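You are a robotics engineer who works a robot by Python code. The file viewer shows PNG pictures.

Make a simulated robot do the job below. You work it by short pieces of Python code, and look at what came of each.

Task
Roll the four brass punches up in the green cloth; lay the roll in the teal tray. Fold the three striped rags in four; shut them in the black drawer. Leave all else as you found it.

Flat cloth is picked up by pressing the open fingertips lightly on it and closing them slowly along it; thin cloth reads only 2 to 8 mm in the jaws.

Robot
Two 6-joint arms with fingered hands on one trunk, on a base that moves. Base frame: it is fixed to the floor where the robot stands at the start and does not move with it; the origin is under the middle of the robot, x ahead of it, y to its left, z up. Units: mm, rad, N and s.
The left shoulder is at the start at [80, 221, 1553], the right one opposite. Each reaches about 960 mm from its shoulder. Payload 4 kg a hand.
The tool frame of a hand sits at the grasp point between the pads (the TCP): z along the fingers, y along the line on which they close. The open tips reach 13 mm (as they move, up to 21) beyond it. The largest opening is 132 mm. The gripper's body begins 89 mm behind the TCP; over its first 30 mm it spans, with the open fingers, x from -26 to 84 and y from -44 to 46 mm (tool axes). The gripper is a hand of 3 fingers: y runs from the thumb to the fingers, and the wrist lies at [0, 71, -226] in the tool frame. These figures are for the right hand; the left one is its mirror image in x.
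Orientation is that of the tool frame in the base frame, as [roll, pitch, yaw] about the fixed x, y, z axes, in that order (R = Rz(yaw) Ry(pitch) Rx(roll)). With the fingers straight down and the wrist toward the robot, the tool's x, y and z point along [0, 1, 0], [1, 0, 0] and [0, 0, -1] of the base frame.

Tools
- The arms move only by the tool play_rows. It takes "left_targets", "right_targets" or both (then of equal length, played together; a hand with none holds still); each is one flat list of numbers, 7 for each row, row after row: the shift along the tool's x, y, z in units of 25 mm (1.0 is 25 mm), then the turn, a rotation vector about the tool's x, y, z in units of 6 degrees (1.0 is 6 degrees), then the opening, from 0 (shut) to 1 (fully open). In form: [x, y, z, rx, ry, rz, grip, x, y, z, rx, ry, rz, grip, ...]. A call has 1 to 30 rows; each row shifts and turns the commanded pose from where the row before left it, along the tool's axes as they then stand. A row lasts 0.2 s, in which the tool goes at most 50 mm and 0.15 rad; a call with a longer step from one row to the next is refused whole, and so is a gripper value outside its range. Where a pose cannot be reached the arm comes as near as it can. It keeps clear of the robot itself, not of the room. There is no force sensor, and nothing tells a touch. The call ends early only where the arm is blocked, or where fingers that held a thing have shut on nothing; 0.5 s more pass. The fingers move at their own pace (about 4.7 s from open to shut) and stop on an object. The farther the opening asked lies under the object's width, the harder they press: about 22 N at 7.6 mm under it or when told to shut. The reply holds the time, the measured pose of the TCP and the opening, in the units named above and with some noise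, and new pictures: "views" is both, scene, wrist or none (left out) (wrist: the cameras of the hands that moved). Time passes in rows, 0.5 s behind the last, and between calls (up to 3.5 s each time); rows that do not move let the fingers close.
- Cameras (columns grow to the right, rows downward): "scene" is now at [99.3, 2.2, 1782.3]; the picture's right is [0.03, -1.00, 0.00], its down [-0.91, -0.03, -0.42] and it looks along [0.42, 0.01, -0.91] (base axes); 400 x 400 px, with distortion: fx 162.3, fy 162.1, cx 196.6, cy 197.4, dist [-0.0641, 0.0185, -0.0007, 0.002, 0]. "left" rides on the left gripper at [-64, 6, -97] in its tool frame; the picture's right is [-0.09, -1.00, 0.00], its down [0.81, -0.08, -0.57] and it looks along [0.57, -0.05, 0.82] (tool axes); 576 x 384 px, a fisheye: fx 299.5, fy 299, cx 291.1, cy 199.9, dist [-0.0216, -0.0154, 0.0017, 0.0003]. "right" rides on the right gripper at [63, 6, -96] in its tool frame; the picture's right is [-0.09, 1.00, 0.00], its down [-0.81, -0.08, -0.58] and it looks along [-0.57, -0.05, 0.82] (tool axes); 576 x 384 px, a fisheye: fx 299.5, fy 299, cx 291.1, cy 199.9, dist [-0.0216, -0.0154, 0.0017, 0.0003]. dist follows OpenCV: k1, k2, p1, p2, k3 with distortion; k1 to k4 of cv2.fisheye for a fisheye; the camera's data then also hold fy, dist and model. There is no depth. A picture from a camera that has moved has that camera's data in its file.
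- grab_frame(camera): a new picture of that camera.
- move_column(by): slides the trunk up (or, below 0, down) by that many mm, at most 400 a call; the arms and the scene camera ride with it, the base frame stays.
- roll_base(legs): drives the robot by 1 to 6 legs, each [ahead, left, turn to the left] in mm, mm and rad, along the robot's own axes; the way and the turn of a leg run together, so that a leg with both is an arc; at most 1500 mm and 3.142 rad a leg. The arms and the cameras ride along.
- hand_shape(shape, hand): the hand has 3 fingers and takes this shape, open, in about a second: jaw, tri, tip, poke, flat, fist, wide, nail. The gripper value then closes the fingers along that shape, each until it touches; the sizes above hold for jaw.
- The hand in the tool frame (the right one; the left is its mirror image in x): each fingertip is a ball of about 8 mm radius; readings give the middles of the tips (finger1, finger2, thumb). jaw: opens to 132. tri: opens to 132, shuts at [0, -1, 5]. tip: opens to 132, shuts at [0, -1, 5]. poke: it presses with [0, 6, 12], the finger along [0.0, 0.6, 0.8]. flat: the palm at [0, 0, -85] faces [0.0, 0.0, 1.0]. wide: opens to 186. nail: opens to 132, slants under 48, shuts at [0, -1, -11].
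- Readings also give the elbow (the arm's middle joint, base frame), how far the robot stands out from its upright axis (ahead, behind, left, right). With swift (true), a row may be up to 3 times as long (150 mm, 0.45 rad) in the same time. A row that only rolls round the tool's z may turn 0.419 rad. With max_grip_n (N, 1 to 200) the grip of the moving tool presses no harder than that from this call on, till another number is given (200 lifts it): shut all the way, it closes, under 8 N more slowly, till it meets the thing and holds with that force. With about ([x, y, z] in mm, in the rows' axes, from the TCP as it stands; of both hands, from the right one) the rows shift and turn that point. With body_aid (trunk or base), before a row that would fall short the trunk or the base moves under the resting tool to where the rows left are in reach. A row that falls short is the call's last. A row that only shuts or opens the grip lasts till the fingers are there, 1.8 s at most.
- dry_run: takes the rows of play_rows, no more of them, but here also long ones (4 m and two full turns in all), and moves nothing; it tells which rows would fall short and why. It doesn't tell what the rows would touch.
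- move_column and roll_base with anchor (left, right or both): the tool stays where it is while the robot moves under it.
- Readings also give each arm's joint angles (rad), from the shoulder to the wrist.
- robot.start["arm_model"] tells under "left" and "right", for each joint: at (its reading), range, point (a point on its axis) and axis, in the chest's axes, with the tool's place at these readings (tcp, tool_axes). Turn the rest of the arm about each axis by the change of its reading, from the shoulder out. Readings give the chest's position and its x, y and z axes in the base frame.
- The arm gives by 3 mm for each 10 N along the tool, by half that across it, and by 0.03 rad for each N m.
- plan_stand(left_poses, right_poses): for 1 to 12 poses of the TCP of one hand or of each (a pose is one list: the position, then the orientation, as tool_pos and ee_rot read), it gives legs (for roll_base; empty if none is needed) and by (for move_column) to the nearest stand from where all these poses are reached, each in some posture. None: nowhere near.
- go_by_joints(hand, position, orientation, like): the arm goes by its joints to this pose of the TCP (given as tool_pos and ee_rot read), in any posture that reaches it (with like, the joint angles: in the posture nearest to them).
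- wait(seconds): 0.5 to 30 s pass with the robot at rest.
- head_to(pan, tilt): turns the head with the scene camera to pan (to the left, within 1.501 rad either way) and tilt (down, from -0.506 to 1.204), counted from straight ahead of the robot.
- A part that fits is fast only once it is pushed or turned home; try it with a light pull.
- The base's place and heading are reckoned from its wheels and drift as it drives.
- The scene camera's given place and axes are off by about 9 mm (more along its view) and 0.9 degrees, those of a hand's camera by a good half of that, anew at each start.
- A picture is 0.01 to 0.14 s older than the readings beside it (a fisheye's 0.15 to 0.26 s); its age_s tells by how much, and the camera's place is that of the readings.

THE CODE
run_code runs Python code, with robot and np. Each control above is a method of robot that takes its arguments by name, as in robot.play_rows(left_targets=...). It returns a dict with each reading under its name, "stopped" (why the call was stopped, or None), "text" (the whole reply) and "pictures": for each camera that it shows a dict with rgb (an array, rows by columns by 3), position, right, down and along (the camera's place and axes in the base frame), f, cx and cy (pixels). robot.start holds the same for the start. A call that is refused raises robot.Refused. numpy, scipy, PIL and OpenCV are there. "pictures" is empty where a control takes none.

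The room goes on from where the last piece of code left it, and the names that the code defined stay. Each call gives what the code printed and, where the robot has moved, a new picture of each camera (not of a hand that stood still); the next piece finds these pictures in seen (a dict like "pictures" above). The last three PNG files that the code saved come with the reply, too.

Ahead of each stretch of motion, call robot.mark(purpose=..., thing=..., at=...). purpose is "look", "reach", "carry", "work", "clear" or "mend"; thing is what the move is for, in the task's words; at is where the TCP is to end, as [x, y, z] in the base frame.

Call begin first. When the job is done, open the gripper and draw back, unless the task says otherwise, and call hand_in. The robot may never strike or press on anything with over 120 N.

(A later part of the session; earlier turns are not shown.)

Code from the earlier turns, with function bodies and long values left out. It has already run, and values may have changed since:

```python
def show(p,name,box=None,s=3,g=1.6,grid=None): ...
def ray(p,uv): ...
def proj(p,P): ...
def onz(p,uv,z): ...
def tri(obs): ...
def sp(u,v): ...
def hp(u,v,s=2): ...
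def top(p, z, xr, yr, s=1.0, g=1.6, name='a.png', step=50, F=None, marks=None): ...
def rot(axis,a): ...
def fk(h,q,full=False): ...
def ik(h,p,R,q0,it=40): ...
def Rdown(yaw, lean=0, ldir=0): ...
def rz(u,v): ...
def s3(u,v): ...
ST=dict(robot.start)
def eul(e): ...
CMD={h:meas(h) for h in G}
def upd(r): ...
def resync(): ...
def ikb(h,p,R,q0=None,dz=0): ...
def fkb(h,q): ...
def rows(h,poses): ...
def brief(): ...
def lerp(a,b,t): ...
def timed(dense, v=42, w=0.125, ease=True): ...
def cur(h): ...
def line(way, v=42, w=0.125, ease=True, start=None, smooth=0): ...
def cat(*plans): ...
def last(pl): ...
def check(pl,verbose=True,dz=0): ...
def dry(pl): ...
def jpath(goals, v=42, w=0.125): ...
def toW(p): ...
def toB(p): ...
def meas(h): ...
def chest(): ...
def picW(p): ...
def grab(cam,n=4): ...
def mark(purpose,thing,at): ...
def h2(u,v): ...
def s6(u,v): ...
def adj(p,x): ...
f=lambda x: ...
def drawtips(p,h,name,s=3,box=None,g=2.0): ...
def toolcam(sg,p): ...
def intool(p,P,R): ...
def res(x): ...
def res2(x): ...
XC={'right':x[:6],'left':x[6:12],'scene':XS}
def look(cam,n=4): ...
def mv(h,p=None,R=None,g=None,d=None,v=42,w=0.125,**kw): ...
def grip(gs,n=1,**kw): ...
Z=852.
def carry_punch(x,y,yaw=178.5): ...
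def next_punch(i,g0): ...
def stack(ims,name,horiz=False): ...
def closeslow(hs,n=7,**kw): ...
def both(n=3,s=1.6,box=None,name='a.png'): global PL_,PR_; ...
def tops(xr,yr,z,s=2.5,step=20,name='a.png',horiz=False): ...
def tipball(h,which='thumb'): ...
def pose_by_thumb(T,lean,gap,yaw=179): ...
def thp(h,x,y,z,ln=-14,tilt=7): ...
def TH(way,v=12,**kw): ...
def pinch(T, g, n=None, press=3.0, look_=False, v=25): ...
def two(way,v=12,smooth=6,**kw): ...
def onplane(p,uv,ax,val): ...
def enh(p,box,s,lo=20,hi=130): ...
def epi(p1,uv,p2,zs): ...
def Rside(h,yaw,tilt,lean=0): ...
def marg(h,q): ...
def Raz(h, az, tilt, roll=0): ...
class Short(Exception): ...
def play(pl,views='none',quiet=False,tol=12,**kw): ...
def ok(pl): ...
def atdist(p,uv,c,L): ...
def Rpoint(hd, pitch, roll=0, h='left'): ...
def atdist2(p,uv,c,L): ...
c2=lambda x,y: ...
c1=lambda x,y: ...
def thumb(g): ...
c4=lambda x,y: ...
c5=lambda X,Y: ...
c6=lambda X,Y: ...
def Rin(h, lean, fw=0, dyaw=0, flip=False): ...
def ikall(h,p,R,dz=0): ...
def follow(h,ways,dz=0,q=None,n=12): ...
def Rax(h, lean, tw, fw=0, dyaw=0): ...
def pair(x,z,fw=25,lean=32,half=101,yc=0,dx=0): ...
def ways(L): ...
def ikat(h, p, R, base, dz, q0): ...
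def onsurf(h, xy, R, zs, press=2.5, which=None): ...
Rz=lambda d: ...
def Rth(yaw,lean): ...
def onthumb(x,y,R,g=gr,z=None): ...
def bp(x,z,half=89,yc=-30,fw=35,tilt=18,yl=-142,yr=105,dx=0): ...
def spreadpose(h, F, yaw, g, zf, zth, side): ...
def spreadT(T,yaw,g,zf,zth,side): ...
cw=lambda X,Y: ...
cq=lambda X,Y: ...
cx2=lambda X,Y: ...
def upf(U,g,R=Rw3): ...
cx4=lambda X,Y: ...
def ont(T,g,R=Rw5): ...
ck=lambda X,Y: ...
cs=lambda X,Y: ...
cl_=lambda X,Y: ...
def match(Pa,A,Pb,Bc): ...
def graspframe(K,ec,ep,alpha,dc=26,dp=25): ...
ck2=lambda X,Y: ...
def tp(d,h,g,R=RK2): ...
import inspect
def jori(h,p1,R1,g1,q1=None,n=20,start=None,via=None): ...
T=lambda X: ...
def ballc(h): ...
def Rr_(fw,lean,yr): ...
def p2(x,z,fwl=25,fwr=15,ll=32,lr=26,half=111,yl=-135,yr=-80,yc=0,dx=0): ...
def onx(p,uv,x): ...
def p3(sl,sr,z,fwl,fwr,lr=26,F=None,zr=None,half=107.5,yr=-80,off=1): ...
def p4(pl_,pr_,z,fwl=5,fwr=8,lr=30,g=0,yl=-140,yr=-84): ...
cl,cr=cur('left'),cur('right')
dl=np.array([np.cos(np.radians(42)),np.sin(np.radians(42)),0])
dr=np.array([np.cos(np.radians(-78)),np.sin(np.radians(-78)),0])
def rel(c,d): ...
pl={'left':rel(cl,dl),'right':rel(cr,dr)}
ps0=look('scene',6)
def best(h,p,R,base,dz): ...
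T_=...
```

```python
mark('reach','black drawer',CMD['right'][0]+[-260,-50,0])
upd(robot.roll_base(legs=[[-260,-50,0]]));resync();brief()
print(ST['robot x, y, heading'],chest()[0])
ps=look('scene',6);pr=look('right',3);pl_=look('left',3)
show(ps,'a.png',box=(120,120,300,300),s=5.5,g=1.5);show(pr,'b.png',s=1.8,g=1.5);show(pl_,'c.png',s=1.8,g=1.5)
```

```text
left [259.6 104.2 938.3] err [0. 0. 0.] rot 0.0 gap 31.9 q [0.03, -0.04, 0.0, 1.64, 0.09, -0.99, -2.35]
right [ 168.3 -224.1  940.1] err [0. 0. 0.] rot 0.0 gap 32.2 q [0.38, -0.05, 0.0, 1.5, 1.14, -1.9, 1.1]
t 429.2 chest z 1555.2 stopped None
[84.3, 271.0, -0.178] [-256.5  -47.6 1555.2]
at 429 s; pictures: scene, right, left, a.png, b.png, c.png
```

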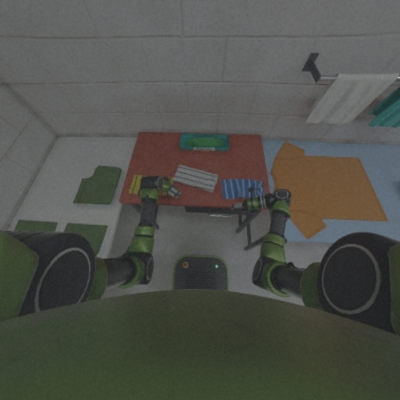

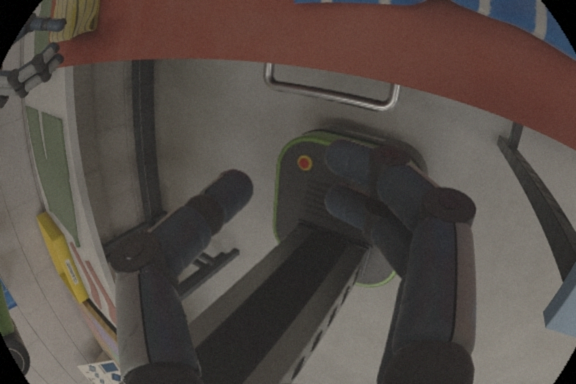

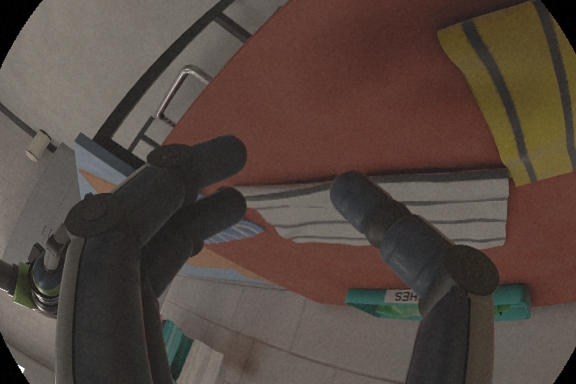

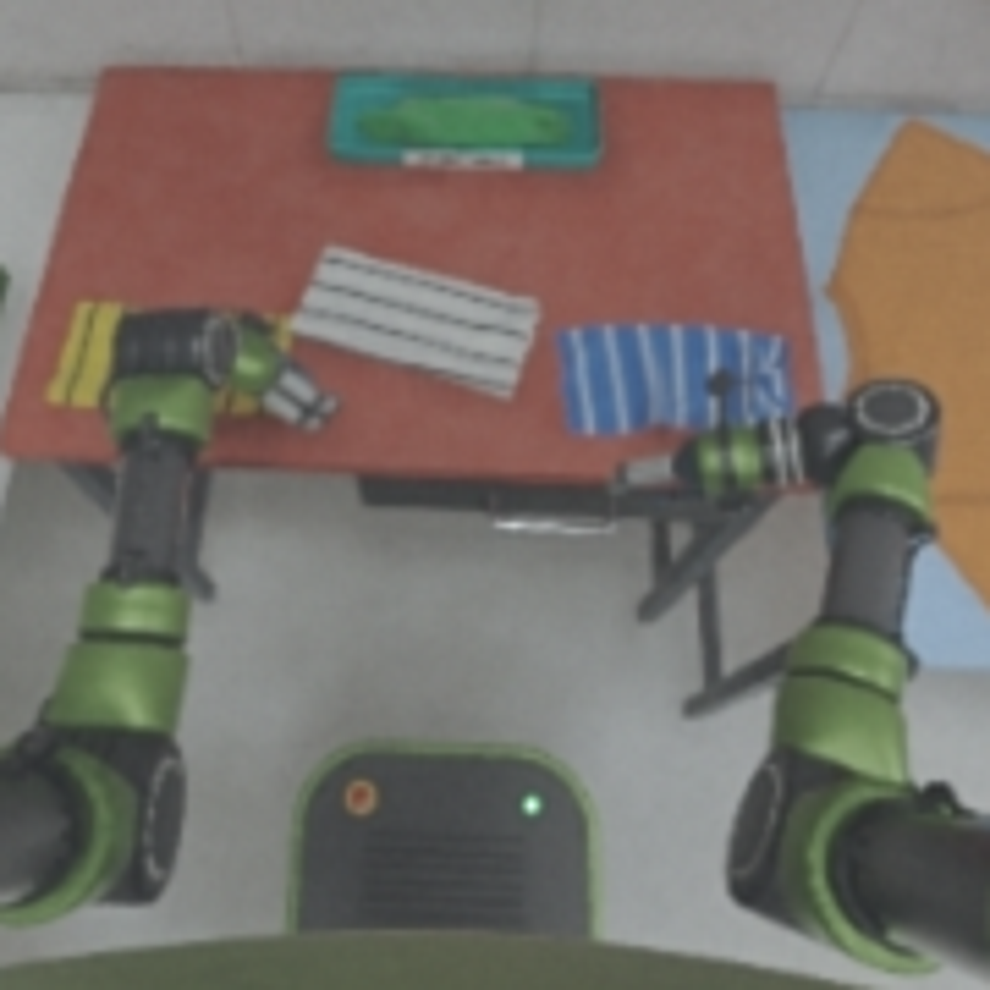

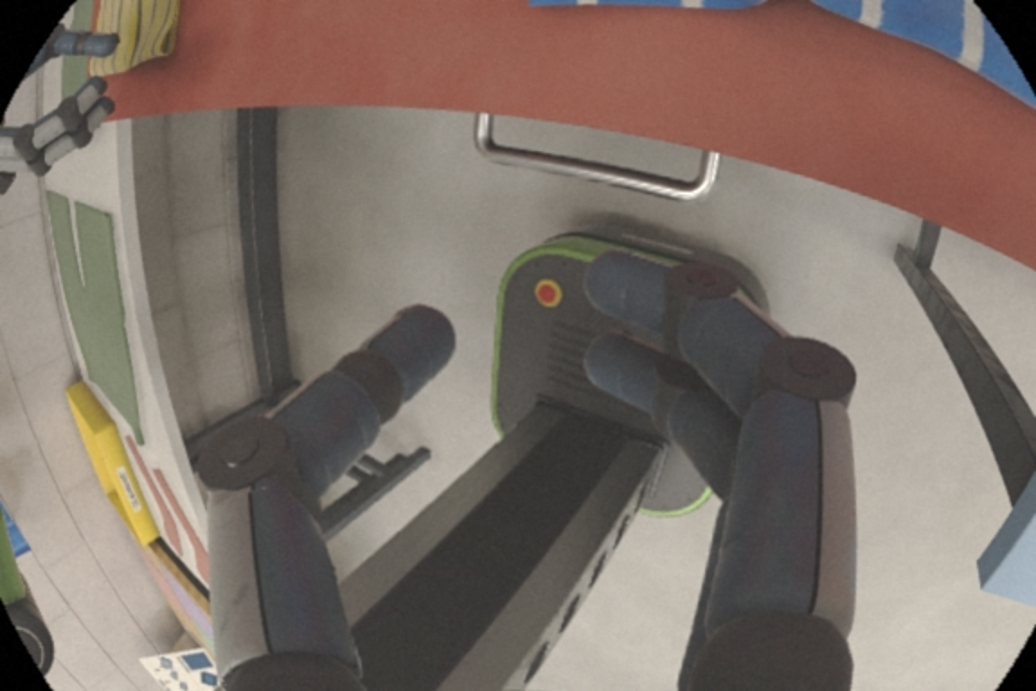

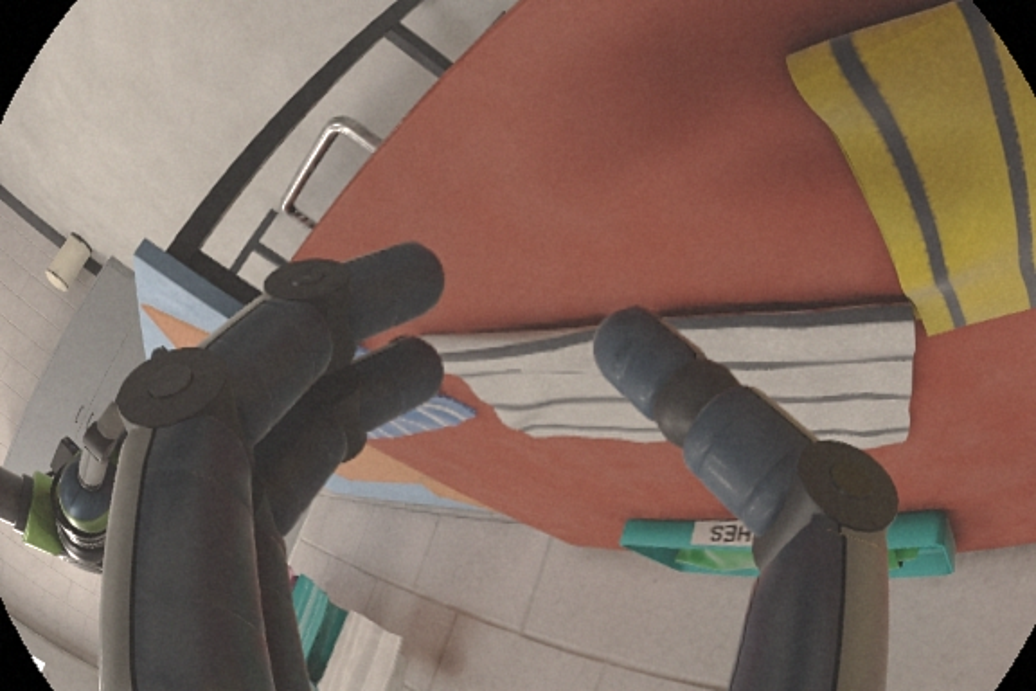

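```python
print(tri([(pr,(269,83)),(pl_,(188,69))]),tri([(pr,(269,83)),(pl_,(188,69)),(ps,(210.2,215.3))]))
print(tri([(pr,(389,106)),(pl_,(159.5,115.5))]),tri([(pr,(389,106)),(pl_,(159.5,115.5)),(ps,(231,216.4))]))
for uv in [(185.3,206.7),(185.8,211.5),(200,212.3),(235,214),(250,214)]: print(uv,onx(ps,uv,220))
print('table edge',onz(pr,[(200,59),(300,62),(400,86)],Z),onz(pl_,[(280,8),(200,90)],Z))
enh(ps,(175,195,270,230),11,15,120).save('a.png');top(pr,770,(130,260),(-260,-50),s=4,g=1.5,name='b.png',step=20)
top(ps,Z+1,(200,560),(-480,480),s=1.1,g=1.4,name='c.png')
```

```text
(array([187.9, -91.9, 761.8]), [3.5, 3.5]) (array([184.5, -95.2, 759.1]), [7.9, 0.6, 7.5])
(array([ 186.7, -226.8,  760.1]), [3.8, 3.8]) (array([ 182.8, -230.5,  756.2]), [8.3, 2.0, 7.9])
(185.3, 206.7) [220.   63.9 790.8]
(185.8, 211.5) [220.   68.7 696. ]
(200, 212.3) [220.  -30.7 688.7]
(235, 214) [ 220.  -277.4  675. ]
(250, 214) [ 220.  -380.3  684.4]
table edge [[ 219.7  -75.   852. ]
 [ 222.2 -176.3  852. ]
 [ 217.6 -248.5  852. ]] [[215.6 106.2 852. ]
 [211.9   7.8 852. ]]
at 429 s; pictures: a.png, b.png, c.png
```

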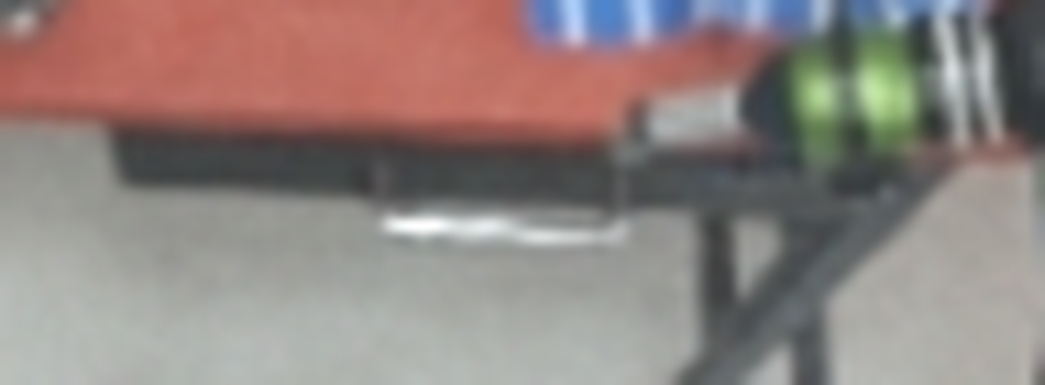

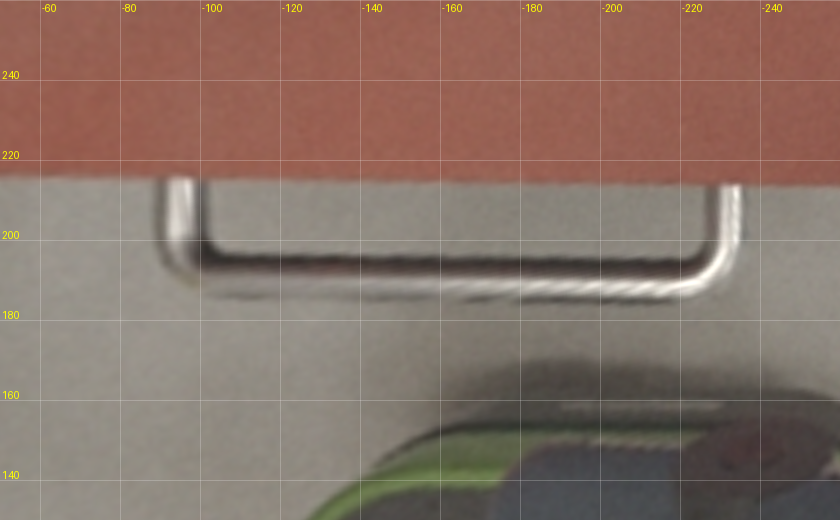

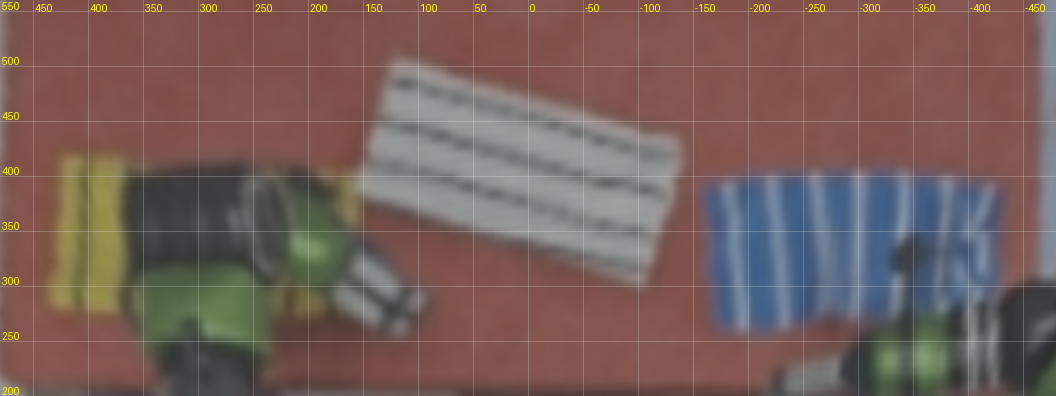

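```python
HB=np.array([187,-161,760.])
def hp(d,pitch,depth,g,hd=0): 
    R=Rpoint(hd,pitch,90,'right');return (HB-[d,0,0]+R[:,2]*depth,R,g)
pre=hp(0,28,-50,.27)
for s in ikall('right',pre[0],pre[1]): print(np.round(s,2),round(marg('right',s),2))
qpre=min(ikall('right',pre[0],pre[1]),key=lambda s:np.abs(s-np.array(ST['right_joint angles'])).max())
q=qpre
for w in [hp(0,28,8,.27),hp(100,38,8,0),hp(200,50,8,0),hp(260,56,8,0),hp(320,62,8,0)]:
    q,e=ikb('right',w[0],w[1],q);print(round(e),round(marg('right',q),2),np.round(q,2),'wrist',w[0]+w[1]@[0,71,-226])
D=jori('right',pre[0],pre[1],pre[2],qpre,via=[-25,0,15]);pl=timed({'right':D},v=36,w=0.135)
print([np.round(p[0]).tolist() for p in pl['right'][::2]]);print(check(pl),ok(pl))
```

```text
[-0.6 -0.3  0.   1.2 -0.4 -0.7  0.9] 0.88
[-0.6 -0.3  0.   1.2  2.8  0.7 -2.3] 0.08
0 0.92 [-0.5 -0.1  0.   0.9 -0.3 -0.5  0.8] wrist [  27.8 -161.   925. ]
0 0.85 [-0.7 -0.3  0.   1.2 -0.2 -0.8  0.8] wrist [ -41.1 -161.   950.2]
0 0.71 [-0.9 -0.4  0.   1.4 -0.  -1.   0.9] wrist [ -98.7 -161.   972.6]
0 0.66 [-1.2 -0.5  0.   1.4  0.1 -1.   1.1] wrist [-136.  -161.   980.4]
0 0.36 [-1.5 -0.5  0.   1.5  0.2 -1.   1.4] wrist [-172.7 -161.   985.8]
[[163.0, -221.0, 936.0], [147.0, -211.0, 918.0], [137.0, -202.0, 900.0], [131.0, -194.0, 880.0], [129.0, -186.0, 861.0], [130.0, -179.0, 841.0], [133.0, -172.0, 820.0], [138.0, -166.0, 799.0], [143.0, -161.0, 783.0]]
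check right 17 rows margin 0.14 jump 0.12 bad [] qend [-0.6, -0.27, 0.0, 1.21, -0.36, -0.65, 0.86]
True True
at 429 s; pictures: scene
```

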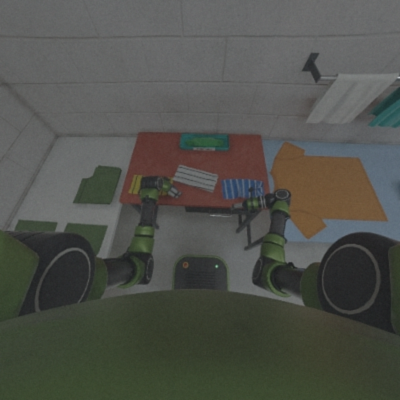

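```python
def hpts(h,p,R,g):
    s=1 if h=='right' else -1
    t=9+66*g
    L=[([s*12,t,5],9),([-s*12,t,5],9),([0,-t,4],9),([s*12,38+t*.5,-38],12),([-s*12,38+t*.5,-38],12),([0,-38-t*.5,-38],12),([s*75,6,-105],24),([0,0,-115],48),([0,71,-226],55)]
    return [(p+R@np.array(a,float),r) for a,r in L]
def boxd(P,lo,hi):
    d=np.maximum(np.maximum(np.array(lo)-P,P-np.array(hi)),0);return np.linalg.norm(d)
def clear(pl,boxes):
    for h,P in pl.items():
        for nm,(lo,hi) in boxes.items():
            v=min((boxd(a,lo,hi)-r,i,k) for i,(p,R,g) in enumerate(P) for k,(a,r) in enumerate(hpts(h,p,R,g)))
            print(h,nm,round(v[0],1),'row',v[1],'part',v[2])
TB={'table':([218,-465,820],[810,475,852]),'front':([226,-385,690],[245,68,820])}
clear(pl,TB)
mark('reach','black drawer',pre[0]);play(pl)
pr2=look('right',3);show(pr2,'a.png',s=2,g=1.8)
```

```text
right table 50.5 row 15 part 0
right front 57.1 row 16 part 1
left [258.4 104.3 938.8] err [-1.3  0.2  0.5] rot 0.0 gap 31.9 q [0.03, -0.04, 0.0, 1.64, 0.09, -0.99, -2.35]
right [ 141.8 -161.   784.3] err [-1.  -0.   0.8] rot 0.2 gap 35.1 q [-0.6, -0.28, 0.0, 1.23, -0.36, -0.66, 0.86]
t 433.0 chest z 1555.2 stopped None
at 433 s; pictures: scene, right, a.png
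```

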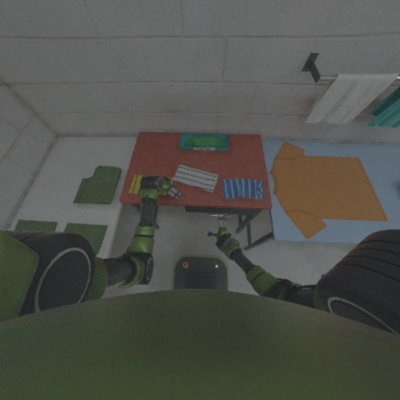

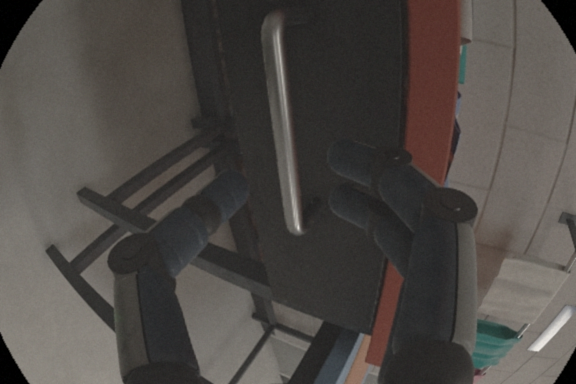

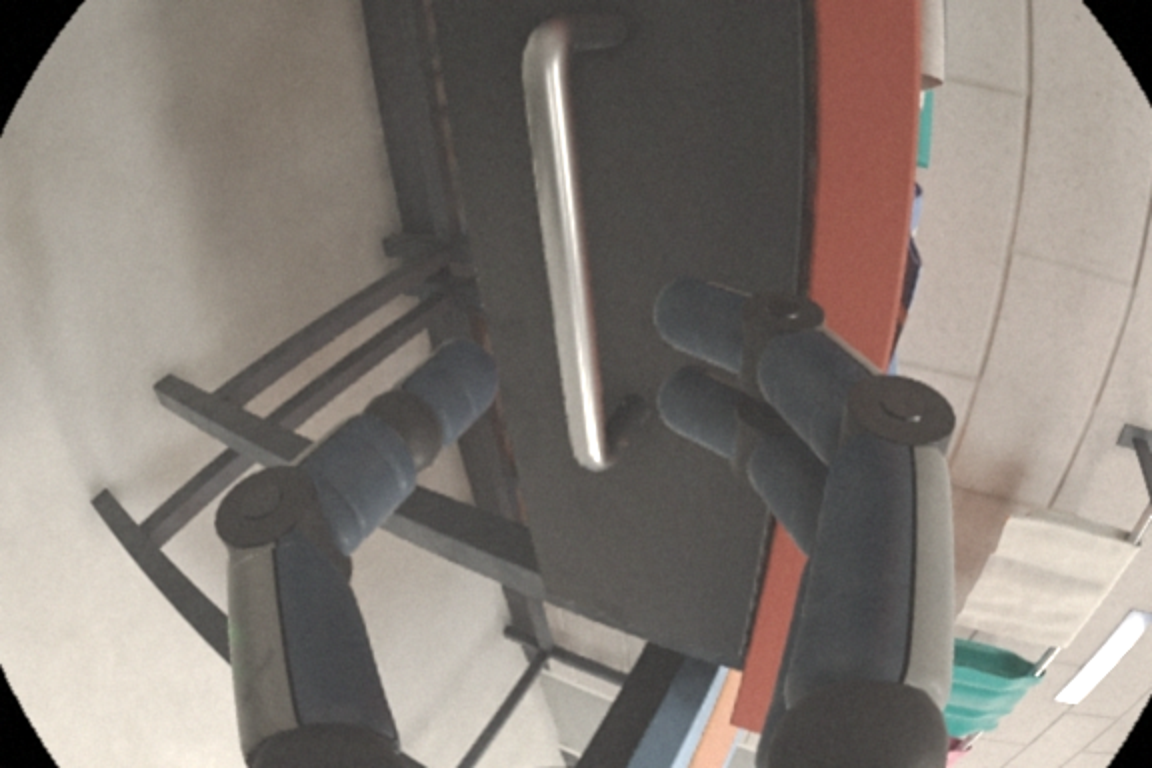

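```python
A=tri([(pr,(269,83)),(pr2,(273,21))]);B=tri([(pr,(389,106)),(pr2,(297.5,229))]);print(A,B)
print(tri([(pr,(269,83)),(pr2,(273,21)),(pl_,(188,69))]),tri([(pr,(389,106)),(pr2,(297.5,229)),(pl_,(159.5,115.5))]))
def ony(p,uv,y):
    d=ray(p,[uv])[0];o=p['position'];return o+d*(y-o[1])/d[1]
print('post',ony(pr2,(319,206),B[0][1]-2))
for x in (222,230): print(x,[np.round(onx(pr2,uv,x)).tolist() for uv in [(272,300),(372,333),(225,80),(402,80)]])
p,R=meas('right');print('bar in tool',R.T@((A[0]+B[0])/2-p))
```

```text
(array([190.6, -88.2, 755.7]), [0.0, 0.0]) (array([ 189.5, -227.4,  758.5]), [1.1, 1.1])
(array([187.3, -90.2, 760. ]), [3.9, 2.7, 4.0]) (array([ 186.8, -226.6,  759.8]), [3.7, 0.5, 3.9])
post [ 221.1 -229.4  760.8]
222 [[222.0, -400.0, 690.0], [222.0, -394.0, 823.0], [222.0, -130.0, 688.0], [222.0, -125.0, 818.0]]
230 [[230.0, -415.0, 683.0], [230.0, -408.0, 822.0], [230.0, -132.0, 681.0], [230.0, -127.0, 817.0]]
bar in tool [ 3.3 -1.3 55.4]
at 433 s; pictures: none, as the robot has not moved
```

```python
HB=np.array([188.5,-158,758.])
pl=line({'right':[hp(0,22,-22,.23),hp(0,22,5,.22)]},v=14,w=0.1,smooth=6)
e=last(pl)['right'];pl=cat(pl,{'right':[(e[0],e[1],g) for g in (.16,.1,.05,0,0)]})
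clear(pl,{'table':TB['table'],'front':([221,-394,689],[245,72,821])})
mark('reach','black drawer',e[0])
if check(pl) and ok(pl): play(pl)
print(ST['right_fingertips'])
pr2=look('right',2);show(pr2,'a.png',s=1.8,g=1.8)
```

```text
right table 29.6 row 5 part 3
right front 5.4 row 5 part 0
check right 11 rows margin 0.81 jump 0.11 bad [] qend [-0.52, -0.07, 0.0, 0.84, -0.63, -0.41, 1.06]
left [259.2 104.5 938.8] err [-0.5  0.3  0.5] rot 0.0 gap 31.9 q [0.03, -0.04, 0.0, 1.64, 0.09, -1.0, -2.35]
right [ 193.5 -158.4  755.2] err [ 0.4 -0.4 -0.9] rot 0.2 gap 4.0 q [-0.52, -0.08, 0.0, 0.85, -0.64, -0.41, 1.08]
t 437.2 chest z 1555.1 stopped None
[[11.9, 2.5, 2.2], [-12.5, 2.6, 1.9], [0.1, -5.3, 1.4]]
at 437 s; pictures: scene, right, a.png
```

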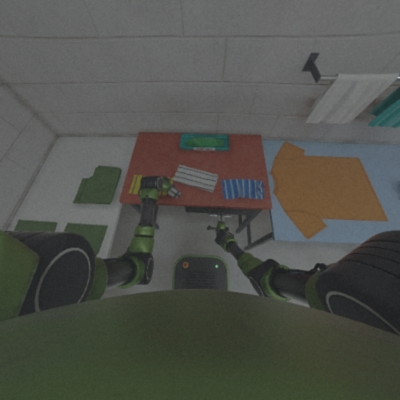

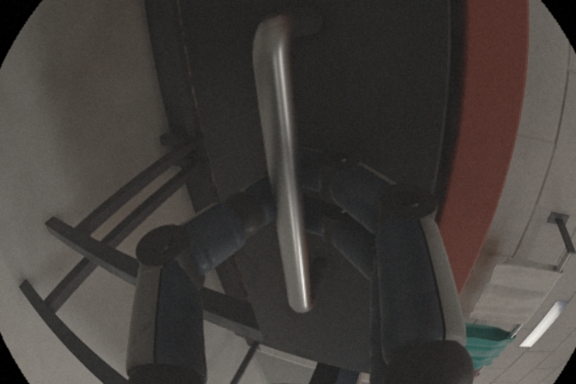

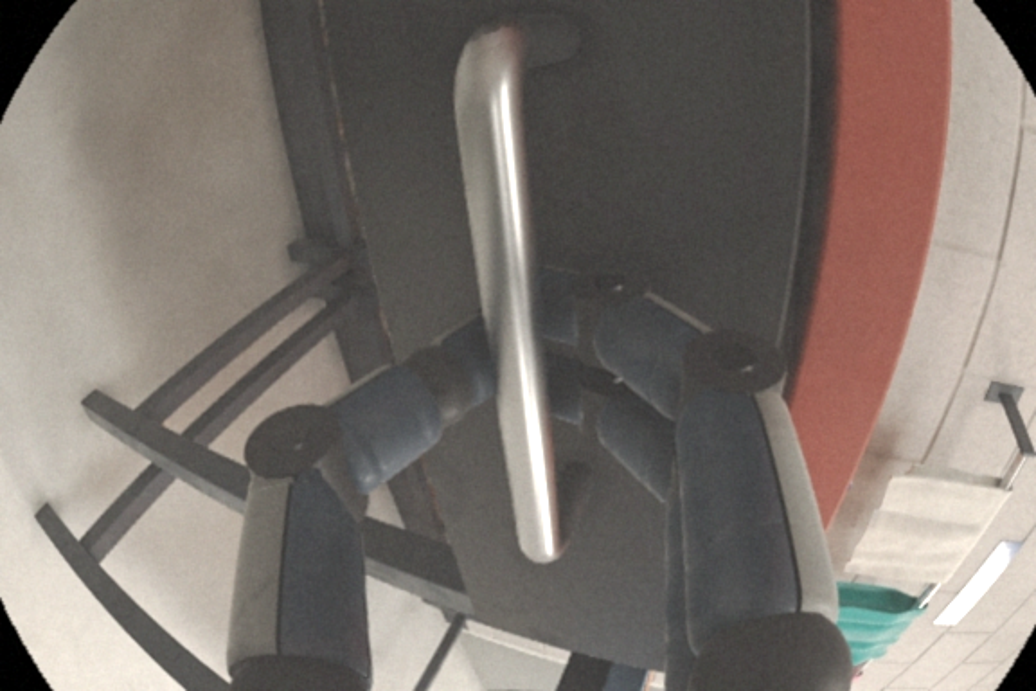

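```python
def hp(d,pitch,depth,g,hd=0): 
    R=Rpoint(hd,pitch,90,'right');return (HB+[-d,0.006*d,0]+R[:,2]*depth,R,g)
pl=line({'right':[hp(20,24,5,0),hp(180,44,5,0)]},v=18,w=0.1)
pl['right'].insert(0,lerp(cur('right'),pl['right'][0],.4))
mark('work','black drawer',pl['right'][-1][0])
if check(pl) and ok(pl): play(pl)
print(ST['right_fingertips'])
ps=look('scene',5);pr2=look('right',2);pl_=look('left',2)
show(ps,'a.png',box=(150,170,290,280),s=7,g=1.8);show(pr2,'b.png',s=1.6,g=1.8);show(pl_,'c.png',s=1.8,g=1.8)
```

```text
check right 13 rows margin 0.74 jump 0.07 bad [] qend [-0.95, -0.41, 0.0, 1.35, -0.11, -0.87, 1.03]
left [259.  104.4 938.7] err [-0.6  0.2  0.4] rot 0.0 gap 31.9 q [0.03, -0.04, 0.0, 1.64, 0.09, -0.99, -2.35]
right [  13.3 -156.8  752.2] err [ 1.2  0.2 -2.3] rot 0.3 gap 1.3 q [-0.96, -0.41, 0.0, 1.33, -0.12, -0.87, 1.05]
t 440.3 chest z 1555.1 stopped None
[[11.8, 0.4, 2.1], [-11.7, 1.5, 2.3], [0.4, -4.4, 2.1]]
at 440 s; pictures: scene, right, a.png, b.png, c.png
```

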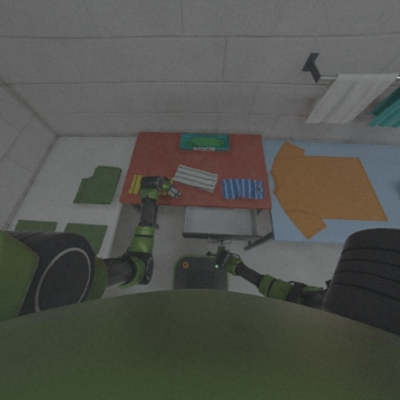

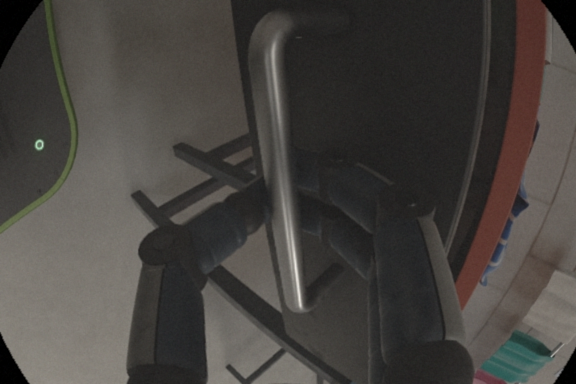

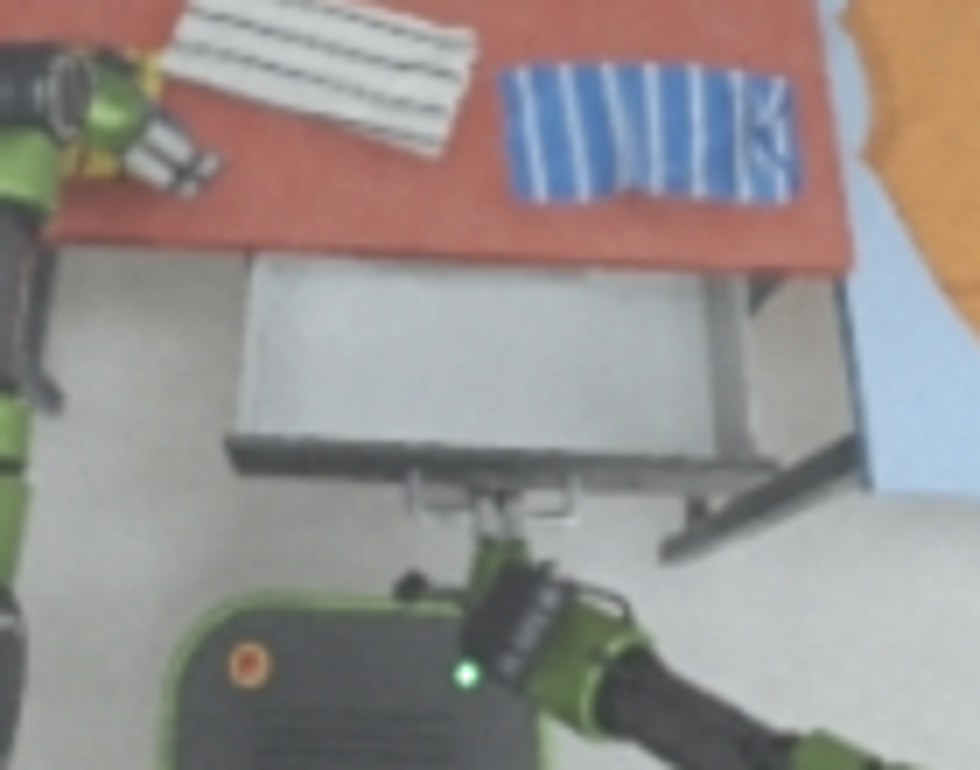

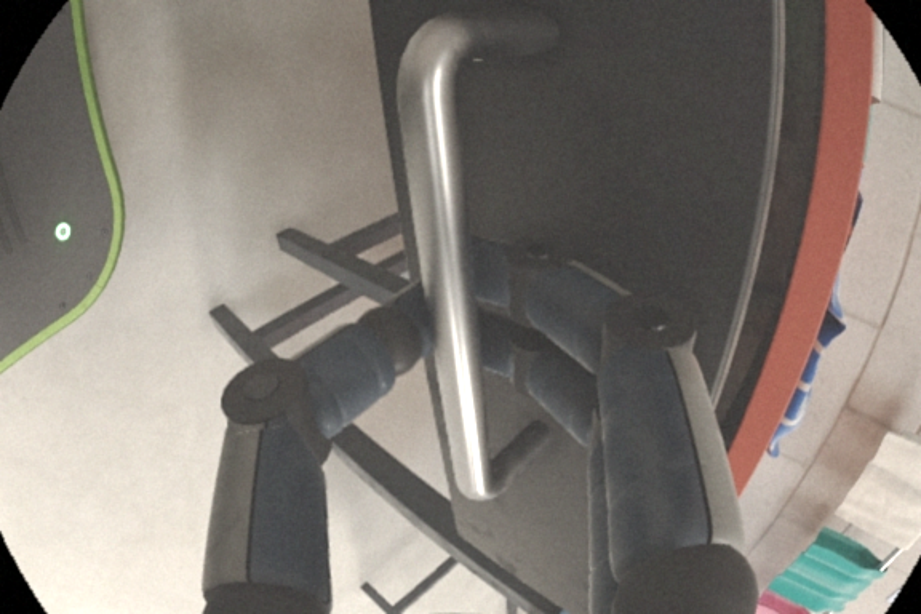

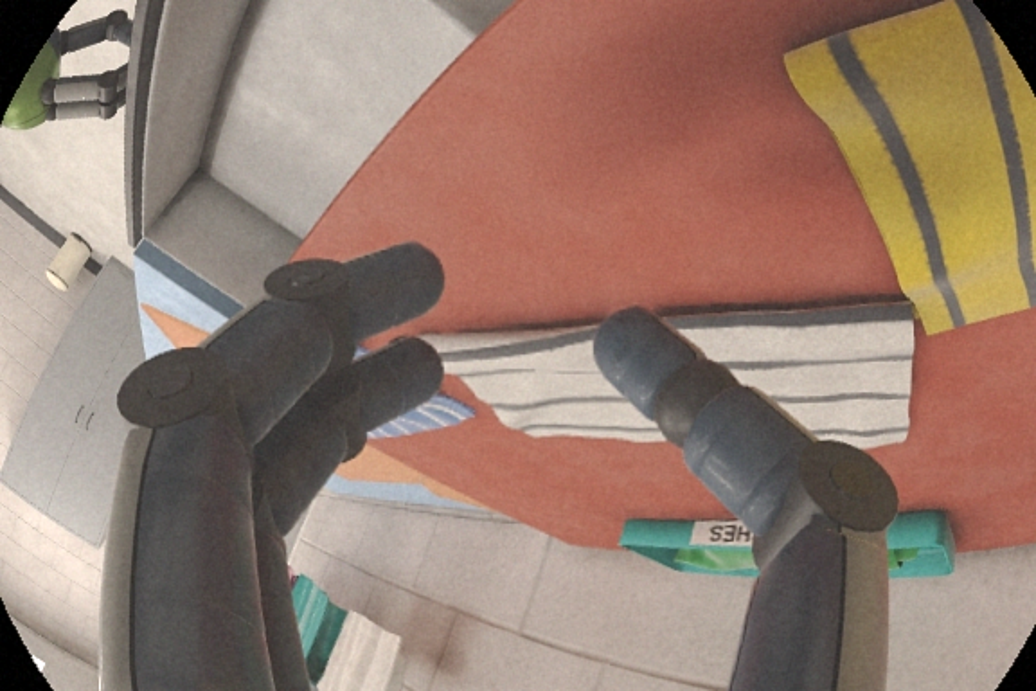

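```python
ps=look('scene',10)
enh(ps,(175,195,270,245),11,50,125).save('a.png')
pl_=look('left',4)
c=(206/1.8,170/1.8)
print('floor corner front right',tri([(pl_,c),(ps,(252,235))]),[onz(pl_,[c],z)[0] for z in (700,710,720)],onx(pl_,c,58))
top(ps,705,(0,330),(-450,130),s=1.7,g=1.8,name='b.png')
show(pl_,'c.png',box=(50,0,310,170),s=4,g=1.6)
```

```text
floor corner front right (array([  65.8, -374.1,  701.4]), [3.7, 3.7]) [array([  62.4, -373.2,  700. ]), array([  67.6, -353.7,  710. ]), array([  72.7, -334.3,  720. ])] [  58.  -390.1  691.3]
at 440 s; pictures: a.png, b.png, c.png
```

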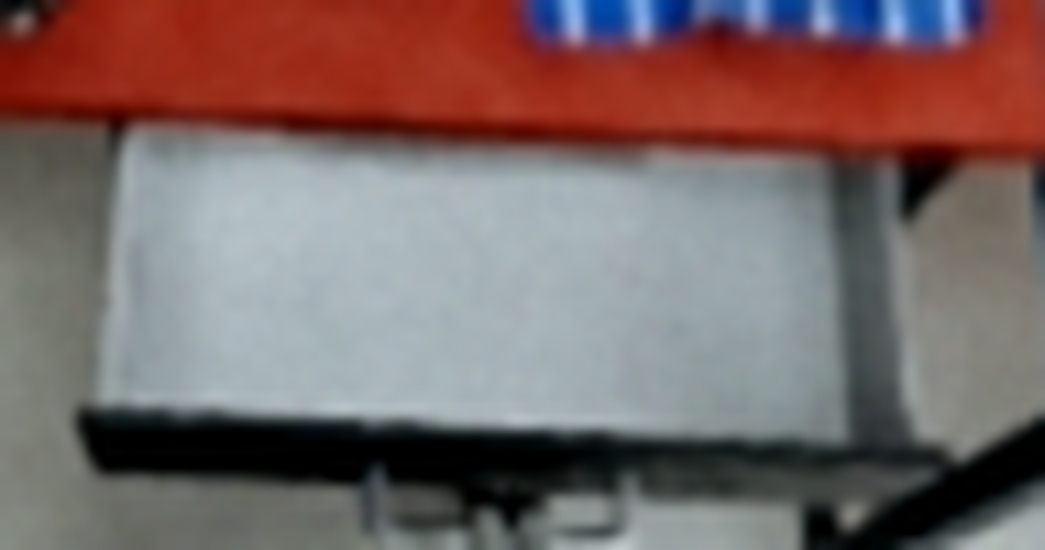

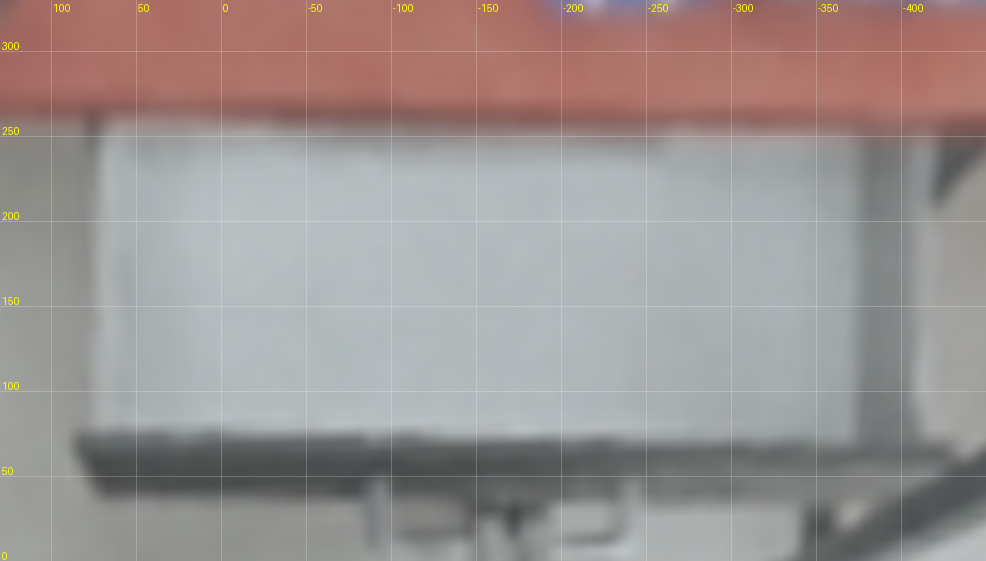

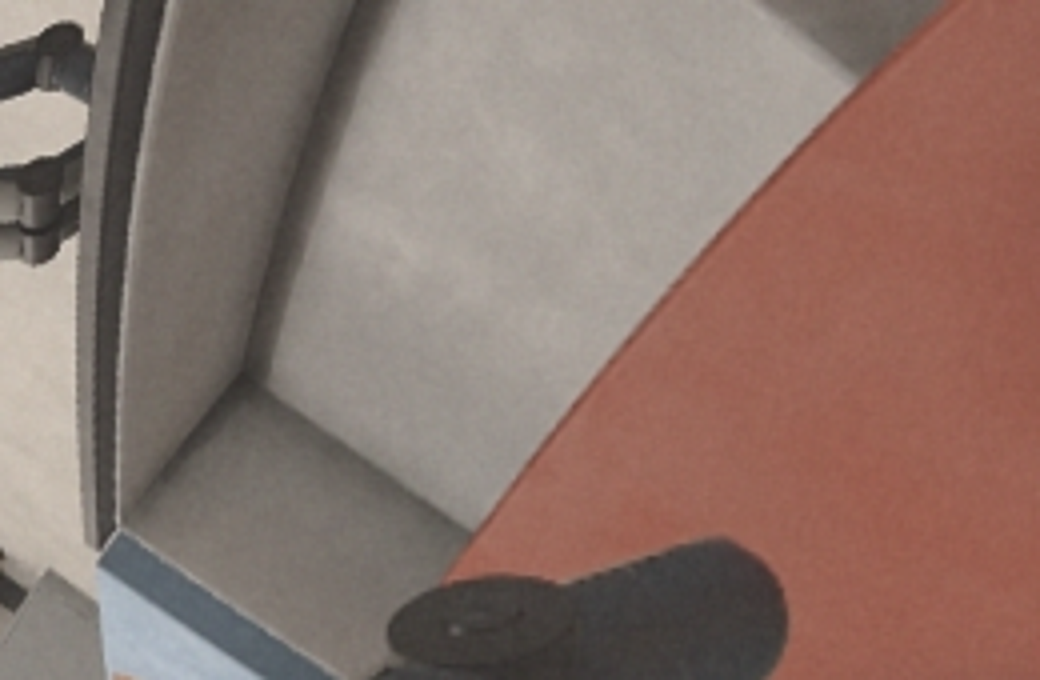

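```python
S=robot.start['pictures'];print({k:np.round(toW(v['position'])) for k,v in S.items()})
stack([show(S[k],'a.png',s=1.6,g=1.5) for k in S if k!='scene'],'a.png')
def bq(h,p,R,dz=0):
    r=[]
    for q4,q5,q6 in [(0,-1.2,0),(0,-1.2,-1.6),(0,-1.2,1.6),(1,-1.5,1.2),(-1,-1,0),(-1.5,-1,1.5)]:
        q,e=ikb(h,p,R,np.array([-.3,0.1,0,1.5,q4,q5,q6]),dz);r.append(round(float(marg(h,q)),2) if e<1 else -round(e))
    return max(r)
for dz in (0,-100):
  for h,y in [('left',-14),('left',-159),('right',-159),('right',-304)]:
    print(dz,h,y,[bq(h,[x,y,z],Rdown(0,l,0),dz) for x,z,l in [(175,850,35),(120,800,30),(40,725,10),(40,725,25),(10,725,20)]],'flip',[bq(h,[x,y,z],Rdown(180,l,0),dz) for x,z,l in [(175,850,35),(40,725,10)]])
```

```text
{'scene': array([-196., -312., 1782.]), 'right': array([ 114., -323.,  924.]), 'left': array([ 98., -75., 924.])}
0 left -14 [0.56, 0.63, 0.59, 0.82, 0.75] flip [0.95, 0.83]
0 left -159 [0.63, 0.72, -7, 0.55, 0.61] flip [0.76, 0.48]
0 right -159 [0.55, 0.62, 0.53, 0.79, 0.72] flip [0.83, 0.84]
0 right -304 [0.55, 0.61, 0.5, 0.78, 0.7] flip [0.49, 0.76]
-100 left -14 [0.26, 0.33, 0.25, 0.5, 0.44] flip [0.84, 0.81]
-100 left -159 [0.31, 0.38, 0.39, 0.56, 0.51] flip [0.76, 0.62]
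-100 right -159 [0.26, 0.32, 0.21, 0.49, 0.42] flip [0.71, 0.66]
-100 right -304 [0.26, 0.32, 0.18, 0.49, 0.4] flip [0.63, 0.57]
at 440 s; pictures: a.png
```

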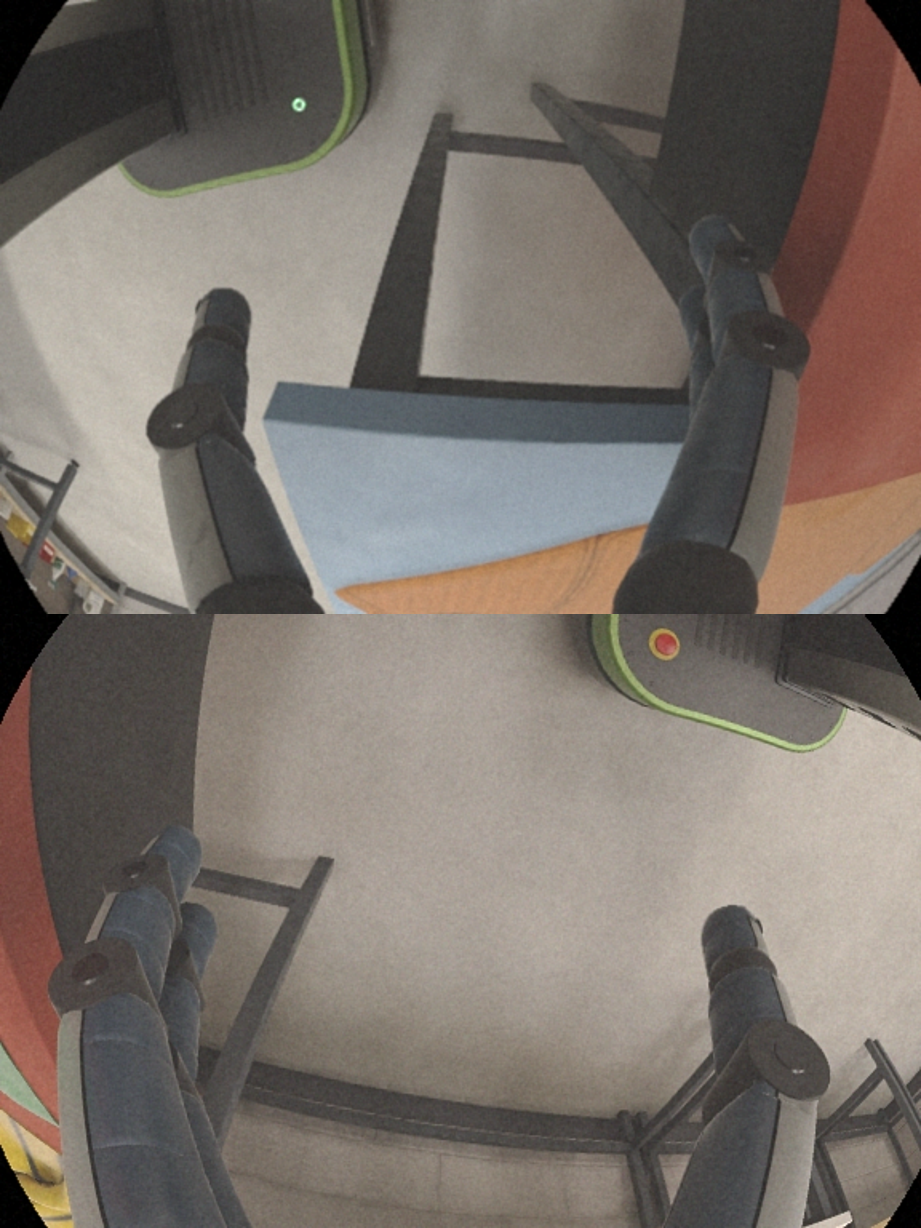

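```python
def pit(d): return 44+(d-180)*14/130
full=line({'right':[hp(310,pit(310),5,0)]},v=10);print(check(full),ok(full))
mark('work','black drawer',full['right'][-1][0])
dopen=180
for d in (202,224,246,268,290,310):
    P=[hp(x,pit(x),5,0) for x in np.linspace(dopen,d,3)[1:]]
    try: play({'right':P},quiet=True,max_grip_n=10)
    except Short as ex: print('short',ex);break
    err=meas('right')[0]-CMD['right'][0];print(d,err,ST['right_finger_gap'],ST['right_fingertips']);dopen=d
    if err[0]>4 or ST['right_finger_gap']>7: break
ps=look('scene',6);pr2=look('right',2)
top(ps,701,(-130,330),(-450,130),s=1.7,g=1.8,name='a.png');show(pr2,'b.png',s=1.4,g=1.8)
```

```text
check right 15 rows margin 0.31 jump 0.05 bad [] qend [-1.55, -0.5, 0.0, 1.47, 0.17, -0.97, 1.46]
True True
202 [ 0.9  0.2 -1.6] 0.0 [[12.6, 2.2, 3.4], [-12.8, 2.0, 2.8], [0.4, -6.1, 2.8]]
224 [ 0.8  0.  -1.7] 0.0 [[12.1, 2.3, 3.1], [-12.4, 2.2, 4.3], [0.4, -6.1, 2.8]]
246 [ 0.7  0.1 -1.7] 0.0 [[12.1, 2.3, 3.1], [-12.4, 2.2, 4.3], [0.4, -6.1, 2.8]]
268 [ 0.7  0.1 -1.7] 0.0 [[12.1, 2.3, 3.1], [-12.4, 2.2, 4.3], [0.4, -6.1, 2.8]]
290 [ 0.7 -0.  -1.9] 0.0 [[12.1, 2.3, 3.1], [-12.4, 2.2, 4.3], [0.4, -6.1, 2.8]]
310 [ 0.3 -0.  -2. ] 0.0 [[12.4, 4.1, 3.5], [-12.2, 3.5, 3.2], [0.4, -6.1, 2.8]]
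at 446 s; pictures: scene, right, a.png, b.png
```

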